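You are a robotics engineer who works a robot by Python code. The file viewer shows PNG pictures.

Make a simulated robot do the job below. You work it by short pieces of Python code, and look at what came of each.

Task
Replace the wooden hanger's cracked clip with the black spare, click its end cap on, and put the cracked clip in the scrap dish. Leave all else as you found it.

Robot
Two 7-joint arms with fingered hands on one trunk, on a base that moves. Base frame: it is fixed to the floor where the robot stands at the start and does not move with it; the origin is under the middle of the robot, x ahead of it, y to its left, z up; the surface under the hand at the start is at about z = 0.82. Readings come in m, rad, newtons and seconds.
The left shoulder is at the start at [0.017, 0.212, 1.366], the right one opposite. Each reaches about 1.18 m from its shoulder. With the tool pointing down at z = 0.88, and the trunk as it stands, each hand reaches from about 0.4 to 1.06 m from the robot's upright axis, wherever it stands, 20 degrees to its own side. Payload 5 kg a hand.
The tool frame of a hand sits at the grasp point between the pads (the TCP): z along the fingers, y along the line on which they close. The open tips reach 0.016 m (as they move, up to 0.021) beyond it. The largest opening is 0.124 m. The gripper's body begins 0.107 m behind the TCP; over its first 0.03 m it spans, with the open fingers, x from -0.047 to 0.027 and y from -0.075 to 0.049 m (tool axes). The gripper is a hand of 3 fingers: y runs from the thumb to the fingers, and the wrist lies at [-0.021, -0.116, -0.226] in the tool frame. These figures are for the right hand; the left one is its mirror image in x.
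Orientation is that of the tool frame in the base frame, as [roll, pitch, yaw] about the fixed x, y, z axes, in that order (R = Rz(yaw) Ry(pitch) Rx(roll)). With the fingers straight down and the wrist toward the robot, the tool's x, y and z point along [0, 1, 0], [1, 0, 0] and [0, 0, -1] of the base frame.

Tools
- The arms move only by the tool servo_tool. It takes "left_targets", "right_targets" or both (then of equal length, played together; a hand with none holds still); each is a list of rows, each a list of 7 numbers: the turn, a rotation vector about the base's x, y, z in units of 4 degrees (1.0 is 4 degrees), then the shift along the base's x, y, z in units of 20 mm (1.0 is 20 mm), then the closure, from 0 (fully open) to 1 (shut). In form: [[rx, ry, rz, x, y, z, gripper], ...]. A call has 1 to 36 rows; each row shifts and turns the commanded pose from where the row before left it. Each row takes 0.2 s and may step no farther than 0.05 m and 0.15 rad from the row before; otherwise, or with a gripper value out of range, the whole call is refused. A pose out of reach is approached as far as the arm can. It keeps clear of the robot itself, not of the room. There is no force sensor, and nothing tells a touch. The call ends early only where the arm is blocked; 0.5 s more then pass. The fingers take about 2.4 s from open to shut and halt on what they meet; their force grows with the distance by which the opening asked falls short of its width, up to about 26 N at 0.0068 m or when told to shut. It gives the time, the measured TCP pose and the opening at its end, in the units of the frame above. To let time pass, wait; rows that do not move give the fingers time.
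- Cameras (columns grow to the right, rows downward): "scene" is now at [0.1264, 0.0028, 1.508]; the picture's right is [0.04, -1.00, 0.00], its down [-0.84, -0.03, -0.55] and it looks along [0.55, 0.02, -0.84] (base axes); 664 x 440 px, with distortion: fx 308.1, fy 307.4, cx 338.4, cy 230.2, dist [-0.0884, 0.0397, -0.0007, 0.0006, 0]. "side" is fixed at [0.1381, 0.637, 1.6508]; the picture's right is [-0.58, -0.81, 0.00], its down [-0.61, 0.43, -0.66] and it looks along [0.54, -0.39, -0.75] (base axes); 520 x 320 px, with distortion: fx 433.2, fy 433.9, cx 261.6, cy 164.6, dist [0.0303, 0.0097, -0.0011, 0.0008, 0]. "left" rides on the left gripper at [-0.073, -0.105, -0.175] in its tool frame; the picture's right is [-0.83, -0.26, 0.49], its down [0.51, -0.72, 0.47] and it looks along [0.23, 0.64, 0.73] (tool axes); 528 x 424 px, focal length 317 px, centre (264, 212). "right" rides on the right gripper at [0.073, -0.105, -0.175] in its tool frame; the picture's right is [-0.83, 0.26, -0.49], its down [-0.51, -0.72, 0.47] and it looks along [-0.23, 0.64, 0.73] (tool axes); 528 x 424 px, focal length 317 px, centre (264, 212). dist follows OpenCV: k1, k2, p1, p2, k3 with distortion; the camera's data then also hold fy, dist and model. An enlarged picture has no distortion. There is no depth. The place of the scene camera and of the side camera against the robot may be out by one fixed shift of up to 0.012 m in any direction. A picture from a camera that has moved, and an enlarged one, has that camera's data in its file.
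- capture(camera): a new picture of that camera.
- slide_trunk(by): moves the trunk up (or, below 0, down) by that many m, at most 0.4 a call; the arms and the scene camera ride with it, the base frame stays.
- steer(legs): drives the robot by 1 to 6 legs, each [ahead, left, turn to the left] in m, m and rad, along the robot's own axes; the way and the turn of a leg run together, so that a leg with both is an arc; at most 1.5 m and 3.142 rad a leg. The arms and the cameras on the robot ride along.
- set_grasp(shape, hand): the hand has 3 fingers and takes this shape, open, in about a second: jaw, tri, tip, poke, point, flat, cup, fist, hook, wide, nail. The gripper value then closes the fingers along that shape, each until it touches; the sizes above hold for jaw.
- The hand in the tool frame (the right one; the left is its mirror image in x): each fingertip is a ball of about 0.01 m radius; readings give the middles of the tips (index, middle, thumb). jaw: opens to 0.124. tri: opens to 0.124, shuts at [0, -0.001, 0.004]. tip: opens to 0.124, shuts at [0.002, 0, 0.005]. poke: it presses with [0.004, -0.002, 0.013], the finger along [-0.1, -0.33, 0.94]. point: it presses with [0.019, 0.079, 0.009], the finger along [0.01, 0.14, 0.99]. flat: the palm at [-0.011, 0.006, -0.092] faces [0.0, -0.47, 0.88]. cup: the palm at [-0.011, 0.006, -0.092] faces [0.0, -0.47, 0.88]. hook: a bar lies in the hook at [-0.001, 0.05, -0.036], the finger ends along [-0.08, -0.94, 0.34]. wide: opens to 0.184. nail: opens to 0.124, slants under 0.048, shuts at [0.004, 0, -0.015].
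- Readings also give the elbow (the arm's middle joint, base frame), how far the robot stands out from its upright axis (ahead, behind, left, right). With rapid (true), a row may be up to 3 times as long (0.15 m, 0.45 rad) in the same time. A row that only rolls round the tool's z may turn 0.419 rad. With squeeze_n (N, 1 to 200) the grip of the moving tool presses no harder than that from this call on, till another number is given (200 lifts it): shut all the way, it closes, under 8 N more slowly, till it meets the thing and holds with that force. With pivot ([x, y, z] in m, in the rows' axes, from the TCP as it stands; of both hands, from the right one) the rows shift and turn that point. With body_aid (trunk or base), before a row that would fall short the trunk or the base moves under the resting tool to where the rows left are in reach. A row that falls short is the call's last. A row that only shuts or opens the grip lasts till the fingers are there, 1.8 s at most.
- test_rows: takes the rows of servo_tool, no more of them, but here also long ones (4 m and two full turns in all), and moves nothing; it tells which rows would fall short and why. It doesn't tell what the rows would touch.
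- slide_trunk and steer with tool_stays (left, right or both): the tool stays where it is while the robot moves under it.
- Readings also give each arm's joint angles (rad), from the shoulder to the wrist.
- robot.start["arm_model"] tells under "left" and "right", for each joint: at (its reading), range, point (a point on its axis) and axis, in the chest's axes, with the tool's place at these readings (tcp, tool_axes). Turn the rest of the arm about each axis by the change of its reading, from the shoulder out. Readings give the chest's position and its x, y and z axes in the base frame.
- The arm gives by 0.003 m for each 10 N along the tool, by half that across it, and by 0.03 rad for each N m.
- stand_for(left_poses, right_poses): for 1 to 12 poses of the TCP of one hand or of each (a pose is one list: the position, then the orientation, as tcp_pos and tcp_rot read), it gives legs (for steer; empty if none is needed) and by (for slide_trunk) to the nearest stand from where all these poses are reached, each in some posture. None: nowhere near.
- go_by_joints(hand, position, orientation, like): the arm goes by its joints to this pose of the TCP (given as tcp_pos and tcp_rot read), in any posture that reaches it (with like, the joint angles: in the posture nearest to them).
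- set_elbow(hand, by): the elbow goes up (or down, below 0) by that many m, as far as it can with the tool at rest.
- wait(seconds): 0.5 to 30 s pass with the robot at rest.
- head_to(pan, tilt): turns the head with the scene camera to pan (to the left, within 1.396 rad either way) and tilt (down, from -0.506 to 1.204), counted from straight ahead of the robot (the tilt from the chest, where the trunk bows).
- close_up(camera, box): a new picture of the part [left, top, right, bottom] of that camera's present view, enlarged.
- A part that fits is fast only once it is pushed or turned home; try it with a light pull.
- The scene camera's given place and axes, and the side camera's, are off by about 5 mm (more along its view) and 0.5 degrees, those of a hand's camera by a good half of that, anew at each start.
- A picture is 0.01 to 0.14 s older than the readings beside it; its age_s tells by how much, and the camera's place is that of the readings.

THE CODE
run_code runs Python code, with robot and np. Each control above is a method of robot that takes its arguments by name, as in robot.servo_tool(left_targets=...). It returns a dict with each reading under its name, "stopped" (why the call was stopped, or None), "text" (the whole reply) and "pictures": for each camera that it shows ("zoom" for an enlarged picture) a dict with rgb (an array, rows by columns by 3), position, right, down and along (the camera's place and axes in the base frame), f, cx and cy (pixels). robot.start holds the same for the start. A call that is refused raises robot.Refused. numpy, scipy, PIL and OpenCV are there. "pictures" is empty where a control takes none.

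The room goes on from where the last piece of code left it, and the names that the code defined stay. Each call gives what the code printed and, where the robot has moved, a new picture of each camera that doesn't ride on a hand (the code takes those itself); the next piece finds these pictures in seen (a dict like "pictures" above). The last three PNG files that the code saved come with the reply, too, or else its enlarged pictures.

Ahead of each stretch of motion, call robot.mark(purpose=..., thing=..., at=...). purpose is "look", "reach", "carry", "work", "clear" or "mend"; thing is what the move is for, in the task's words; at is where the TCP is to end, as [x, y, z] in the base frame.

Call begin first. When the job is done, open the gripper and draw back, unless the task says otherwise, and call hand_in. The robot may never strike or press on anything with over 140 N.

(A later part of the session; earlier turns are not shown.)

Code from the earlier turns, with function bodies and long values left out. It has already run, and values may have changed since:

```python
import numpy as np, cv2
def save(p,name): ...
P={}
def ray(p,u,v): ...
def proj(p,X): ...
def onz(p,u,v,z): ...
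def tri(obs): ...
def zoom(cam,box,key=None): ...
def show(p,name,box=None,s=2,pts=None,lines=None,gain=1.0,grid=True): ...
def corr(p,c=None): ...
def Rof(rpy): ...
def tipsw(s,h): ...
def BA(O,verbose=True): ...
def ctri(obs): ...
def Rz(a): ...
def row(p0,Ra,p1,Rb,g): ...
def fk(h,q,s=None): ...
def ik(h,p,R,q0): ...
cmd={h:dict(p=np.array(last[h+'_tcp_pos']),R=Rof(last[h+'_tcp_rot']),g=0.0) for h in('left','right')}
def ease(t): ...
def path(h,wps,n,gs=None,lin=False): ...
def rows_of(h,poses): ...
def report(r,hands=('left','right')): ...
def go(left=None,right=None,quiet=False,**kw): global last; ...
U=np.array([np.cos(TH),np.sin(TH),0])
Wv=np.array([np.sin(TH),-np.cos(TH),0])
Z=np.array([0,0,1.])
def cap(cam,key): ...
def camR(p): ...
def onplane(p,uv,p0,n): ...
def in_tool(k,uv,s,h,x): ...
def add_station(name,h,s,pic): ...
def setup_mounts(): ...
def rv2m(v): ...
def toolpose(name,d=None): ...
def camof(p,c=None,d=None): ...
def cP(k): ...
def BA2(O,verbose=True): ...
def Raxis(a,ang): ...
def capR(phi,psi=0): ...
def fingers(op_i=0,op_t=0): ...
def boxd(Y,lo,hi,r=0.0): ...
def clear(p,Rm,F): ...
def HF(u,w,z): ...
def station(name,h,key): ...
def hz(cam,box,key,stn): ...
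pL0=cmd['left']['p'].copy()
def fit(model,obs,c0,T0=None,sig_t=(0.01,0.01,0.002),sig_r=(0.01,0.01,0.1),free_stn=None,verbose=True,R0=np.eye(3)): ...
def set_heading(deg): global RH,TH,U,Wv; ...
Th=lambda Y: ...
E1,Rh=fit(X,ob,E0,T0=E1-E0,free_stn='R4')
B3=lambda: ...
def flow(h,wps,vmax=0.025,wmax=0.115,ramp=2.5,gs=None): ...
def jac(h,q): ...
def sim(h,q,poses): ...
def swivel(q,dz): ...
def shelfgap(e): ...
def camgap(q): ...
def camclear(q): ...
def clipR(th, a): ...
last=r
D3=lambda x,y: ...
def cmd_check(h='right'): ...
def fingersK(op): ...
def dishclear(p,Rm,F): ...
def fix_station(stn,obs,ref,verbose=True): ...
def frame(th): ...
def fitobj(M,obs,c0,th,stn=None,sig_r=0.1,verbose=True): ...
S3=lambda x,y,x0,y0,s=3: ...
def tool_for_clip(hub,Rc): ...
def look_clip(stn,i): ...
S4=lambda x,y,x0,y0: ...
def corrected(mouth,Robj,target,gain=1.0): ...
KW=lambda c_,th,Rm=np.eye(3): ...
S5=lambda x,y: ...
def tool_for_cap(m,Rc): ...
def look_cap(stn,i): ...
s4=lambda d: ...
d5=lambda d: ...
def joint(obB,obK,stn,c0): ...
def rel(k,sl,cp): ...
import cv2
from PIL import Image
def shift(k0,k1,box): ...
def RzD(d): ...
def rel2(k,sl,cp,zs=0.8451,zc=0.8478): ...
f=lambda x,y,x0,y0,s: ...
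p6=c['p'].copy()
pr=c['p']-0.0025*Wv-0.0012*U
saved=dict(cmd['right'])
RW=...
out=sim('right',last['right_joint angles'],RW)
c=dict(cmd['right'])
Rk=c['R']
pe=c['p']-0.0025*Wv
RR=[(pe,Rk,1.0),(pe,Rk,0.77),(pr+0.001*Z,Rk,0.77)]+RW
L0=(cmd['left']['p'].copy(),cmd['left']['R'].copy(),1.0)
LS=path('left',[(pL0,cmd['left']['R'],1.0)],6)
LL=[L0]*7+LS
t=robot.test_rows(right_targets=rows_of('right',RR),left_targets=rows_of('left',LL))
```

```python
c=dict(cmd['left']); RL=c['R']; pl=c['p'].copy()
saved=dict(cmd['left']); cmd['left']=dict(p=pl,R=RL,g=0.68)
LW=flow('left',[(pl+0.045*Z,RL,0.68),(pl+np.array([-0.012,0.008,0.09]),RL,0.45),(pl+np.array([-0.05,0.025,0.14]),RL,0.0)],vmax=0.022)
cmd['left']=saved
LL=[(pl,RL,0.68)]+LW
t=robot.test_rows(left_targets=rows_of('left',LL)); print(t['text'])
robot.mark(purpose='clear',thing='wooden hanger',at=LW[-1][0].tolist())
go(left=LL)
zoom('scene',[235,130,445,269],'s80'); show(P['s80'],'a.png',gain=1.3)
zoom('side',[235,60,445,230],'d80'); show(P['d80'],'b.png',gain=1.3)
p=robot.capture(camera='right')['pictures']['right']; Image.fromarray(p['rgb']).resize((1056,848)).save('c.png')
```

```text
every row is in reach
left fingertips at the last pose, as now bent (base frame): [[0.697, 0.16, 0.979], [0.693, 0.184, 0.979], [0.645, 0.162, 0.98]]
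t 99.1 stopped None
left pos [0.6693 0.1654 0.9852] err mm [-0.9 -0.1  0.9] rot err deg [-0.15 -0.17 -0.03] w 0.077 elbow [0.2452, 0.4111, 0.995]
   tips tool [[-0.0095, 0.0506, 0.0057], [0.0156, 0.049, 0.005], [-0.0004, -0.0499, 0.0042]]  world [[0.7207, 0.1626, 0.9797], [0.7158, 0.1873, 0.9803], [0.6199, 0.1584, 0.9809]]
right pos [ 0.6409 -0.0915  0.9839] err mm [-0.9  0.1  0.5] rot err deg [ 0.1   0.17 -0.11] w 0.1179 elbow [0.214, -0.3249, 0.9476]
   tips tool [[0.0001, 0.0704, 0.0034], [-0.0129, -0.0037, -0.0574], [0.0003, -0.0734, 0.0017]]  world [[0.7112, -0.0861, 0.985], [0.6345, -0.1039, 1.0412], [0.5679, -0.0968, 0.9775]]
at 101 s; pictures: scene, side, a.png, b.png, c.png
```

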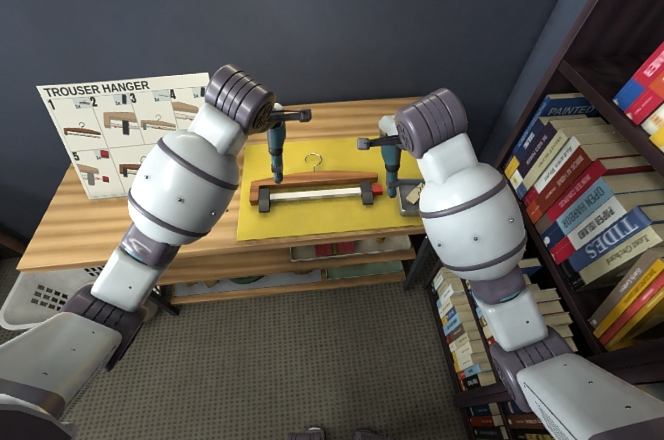

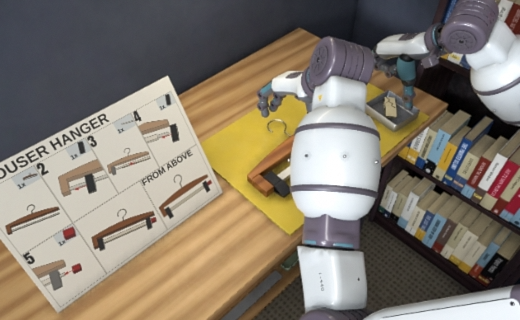

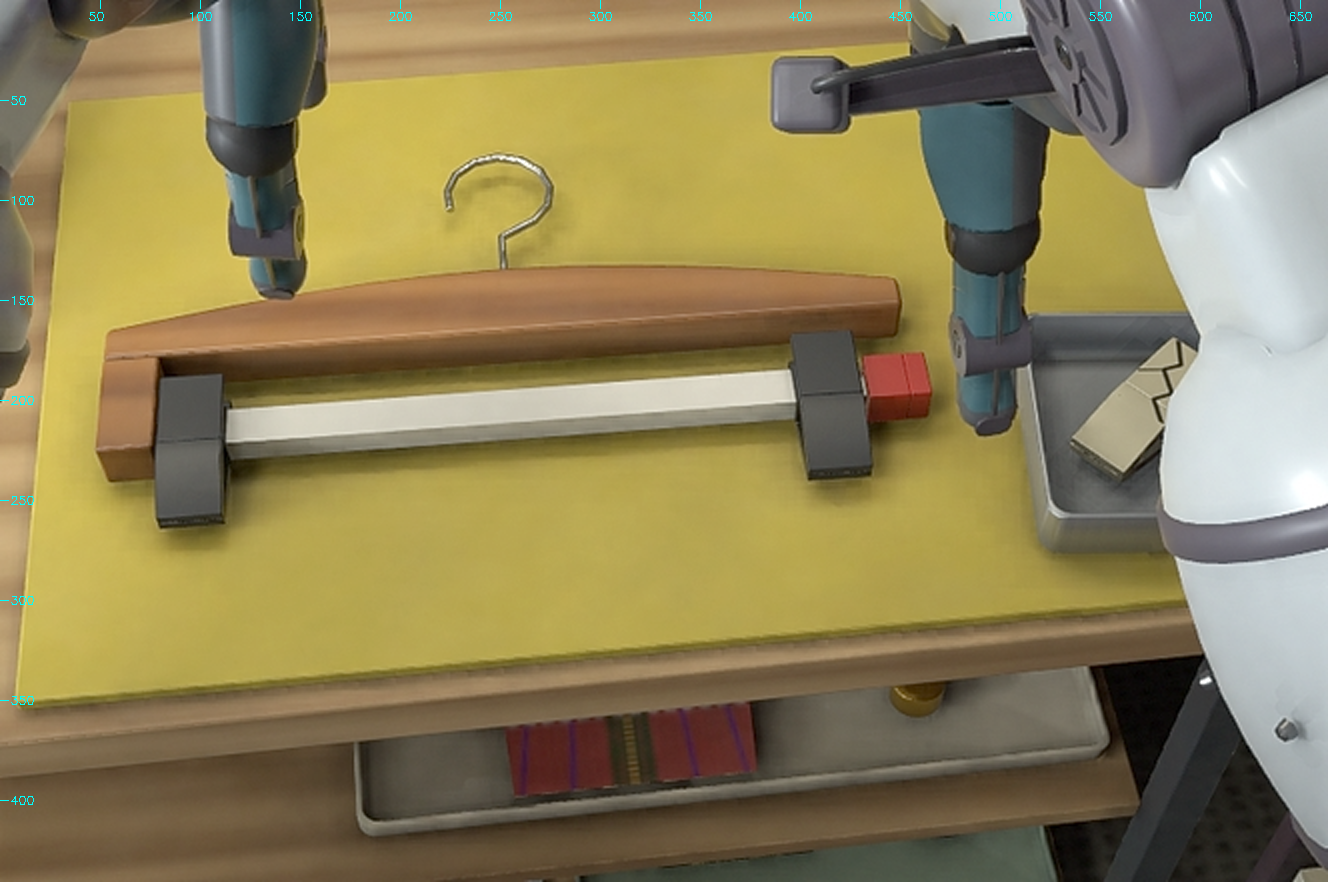

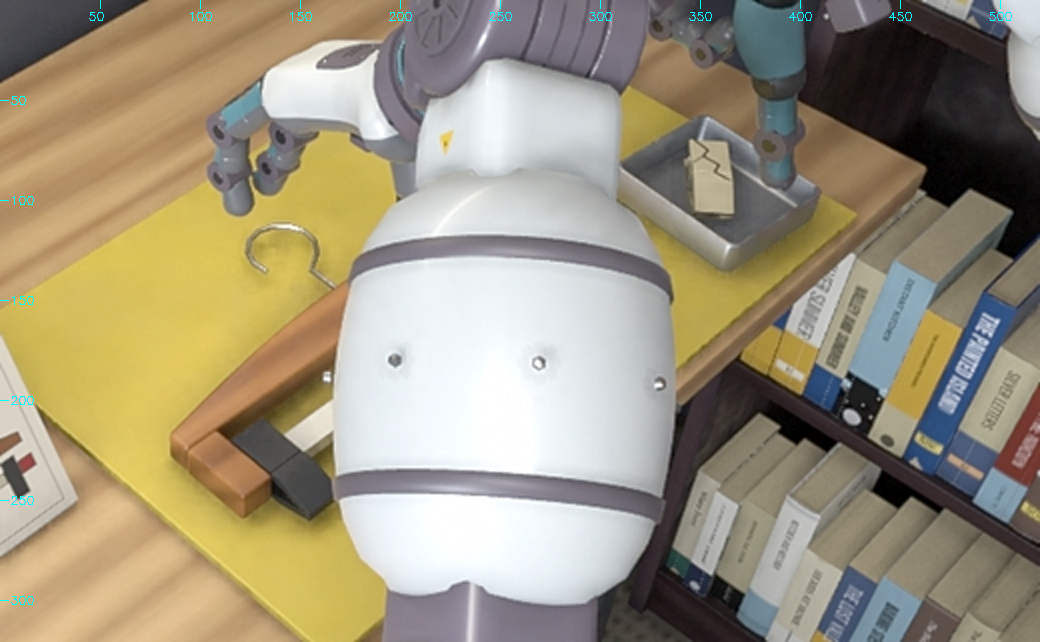

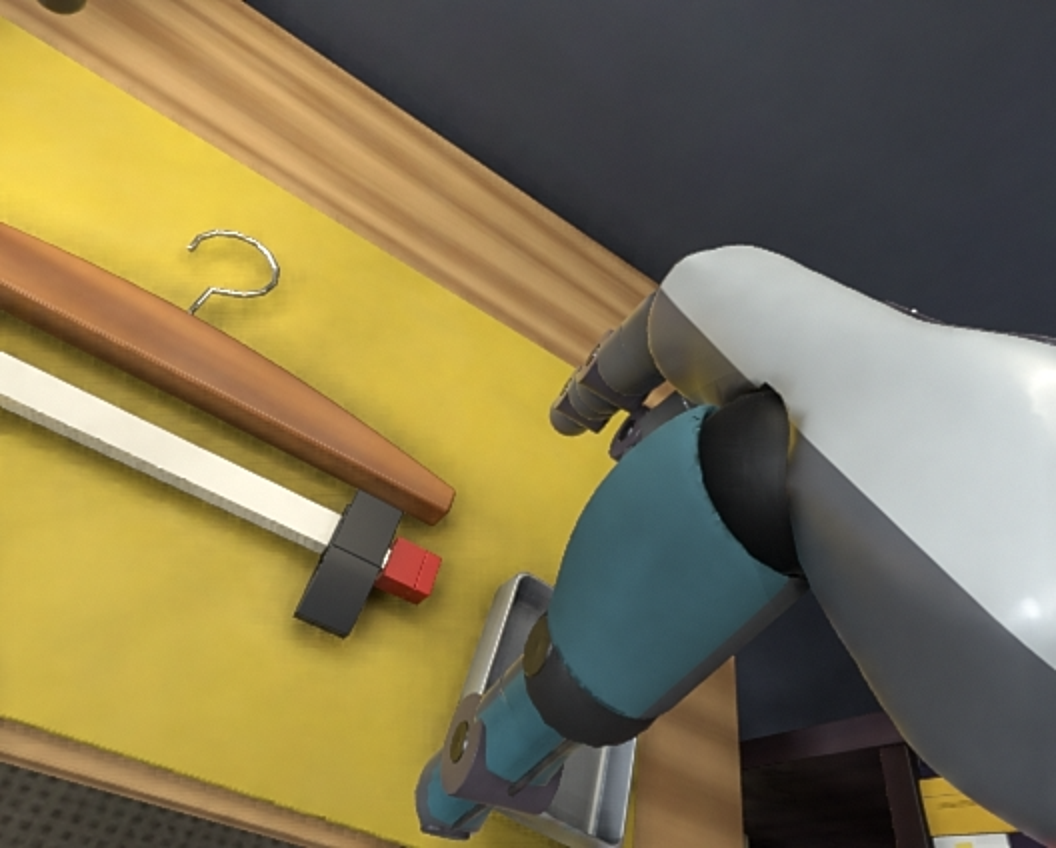

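```python
zoom('scene',[325,160,430,230],'s81')
def rect(k,z,u0,u1,w0,w1,org,th,ppm=10):
    q=P[k]; Uu=np.array([np.cos(th),np.sin(th),0]); Ww=np.array([np.sin(th),-np.cos(th),0])
    ws=np.arange(w0,w1,1/ppm)/1000; us=np.arange(u1,u0,-1/ppm)/1000
    G=org[None,None,:]+us[:,None,None]*Uu+ws[None,:,None]*Ww; G[...,2]=z
    d=G-np.array(q['position']); a=d@np.array(q['along'])
    x=q['cx']+q['f']*(d@np.array(q['right']))/a; y=q['cy']+q['f']*(d@np.array(q['down']))/a
    return cv2.remap(q['rgb'],x.astype(np.float32),y.astype(np.float32),cv2.INTER_CUBIC)
org=E1+0.032*Wv
A=rect('s1',0.8465,-25,45,-85,15,org,np.radians(9.1)); B=rect('s81',0.8465,-25,45,-85,15,org,np.radians(9.1))
Image.fromarray(np.vstack([A,B])).save('a.png')
def edges(im):
    im=im.astype(float); red=im[...,0]-im[...,1]; rows=np.where((red[:,500:]>50).sum(1)>220)[0]; rows=rows[rows>250]
    r0=rows[0]; band=slice(r0+60,r0+170)
    pr=red[band].mean(0); cols=np.where(pr>pr.max()/2)[0]
    bl=im[band,:,2].mean(0); wcols=np.where(bl[:400]>0.6*bl[:150].mean()+0.4*bl[200:330].min())[0]; 
    e=wcols[np.where(np.diff(np.r_[wcols,9999])>1)[0][0]]
    return e/10,cols[0]/10,cols[-1]/10
for nm,im in(('start',A),('now',B)):
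    e=edges(im); print(nm,e,'sleeve->mouth %.1f  sleeve->cap end %.1f'%(e[1]-e[0],e[2]-e[0]))
a=robot.start['pictures']['scene']['rgb']; b=robot.capture(camera='scene')['pictures']['scene']['rgb']
Image.fromarray(np.vstack([a,b])).resize((996,1320)).save('b.png')
a=robot.start['pictures']['side']['rgb']; b=robot.capture(camera='side')['pictures']['side']['rgb']
Image.fromarray(np.vstack([a,b])).resize((1040,1280)).save('c.png')
```

```text
start (np.float64(26.5), np.float64(59.1), np.float64(87.9)) sleeve->mouth 32.6  sleeve->cap end 61.4
now (np.float64(23.3), np.float64(57.2), np.float64(85.5)) sleeve->mouth 33.9  sleeve->cap end 62.2
at 104 s; pictures: a.png, b.png, c.png
```

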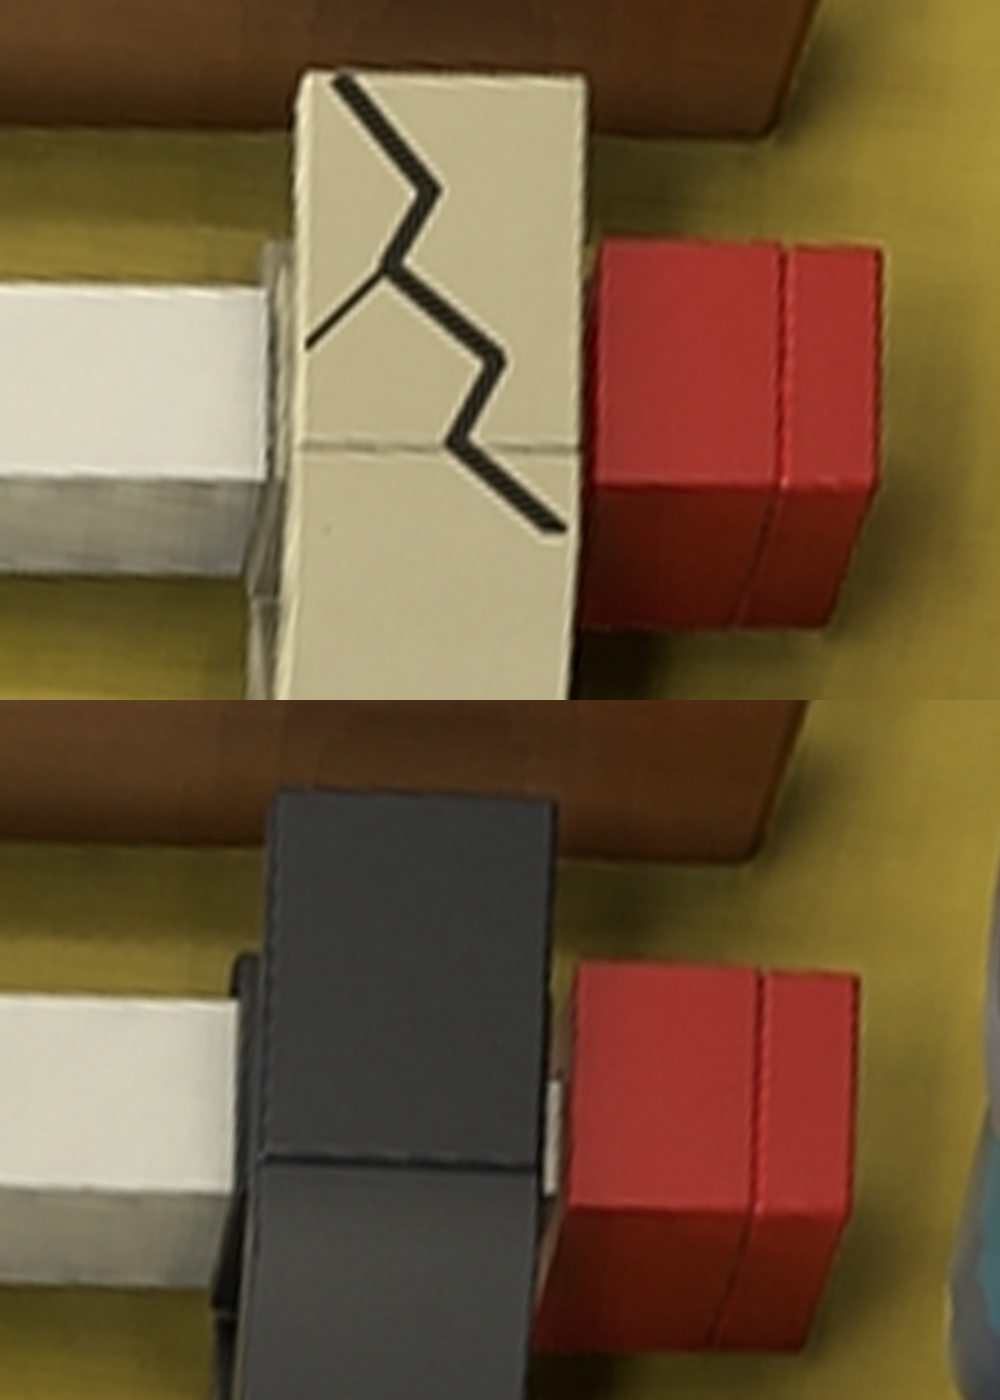

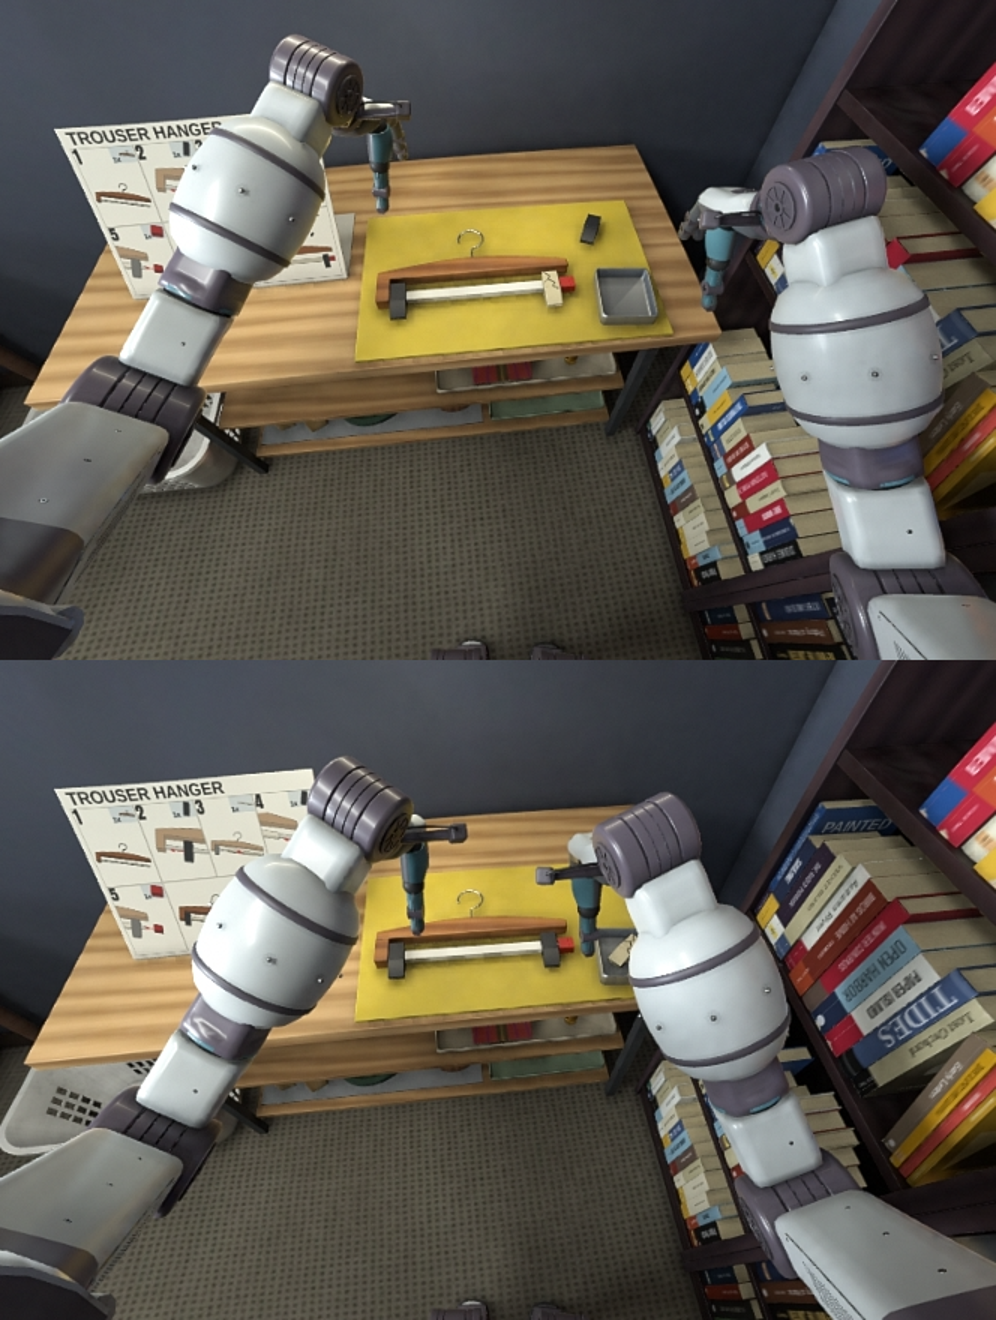

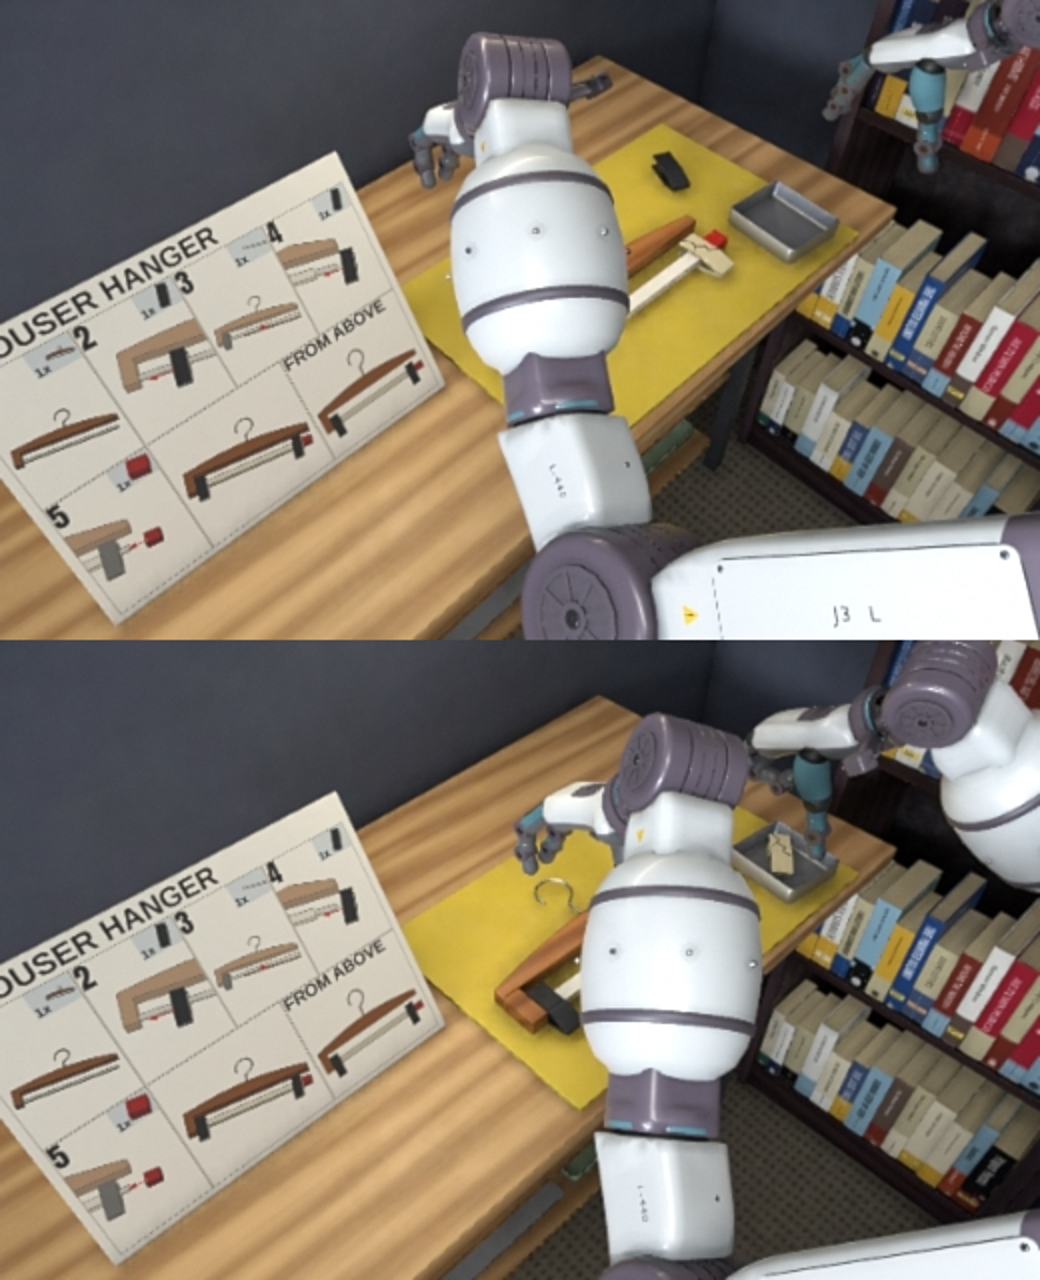

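Request:
hand_in()

```text
Handed in.
```

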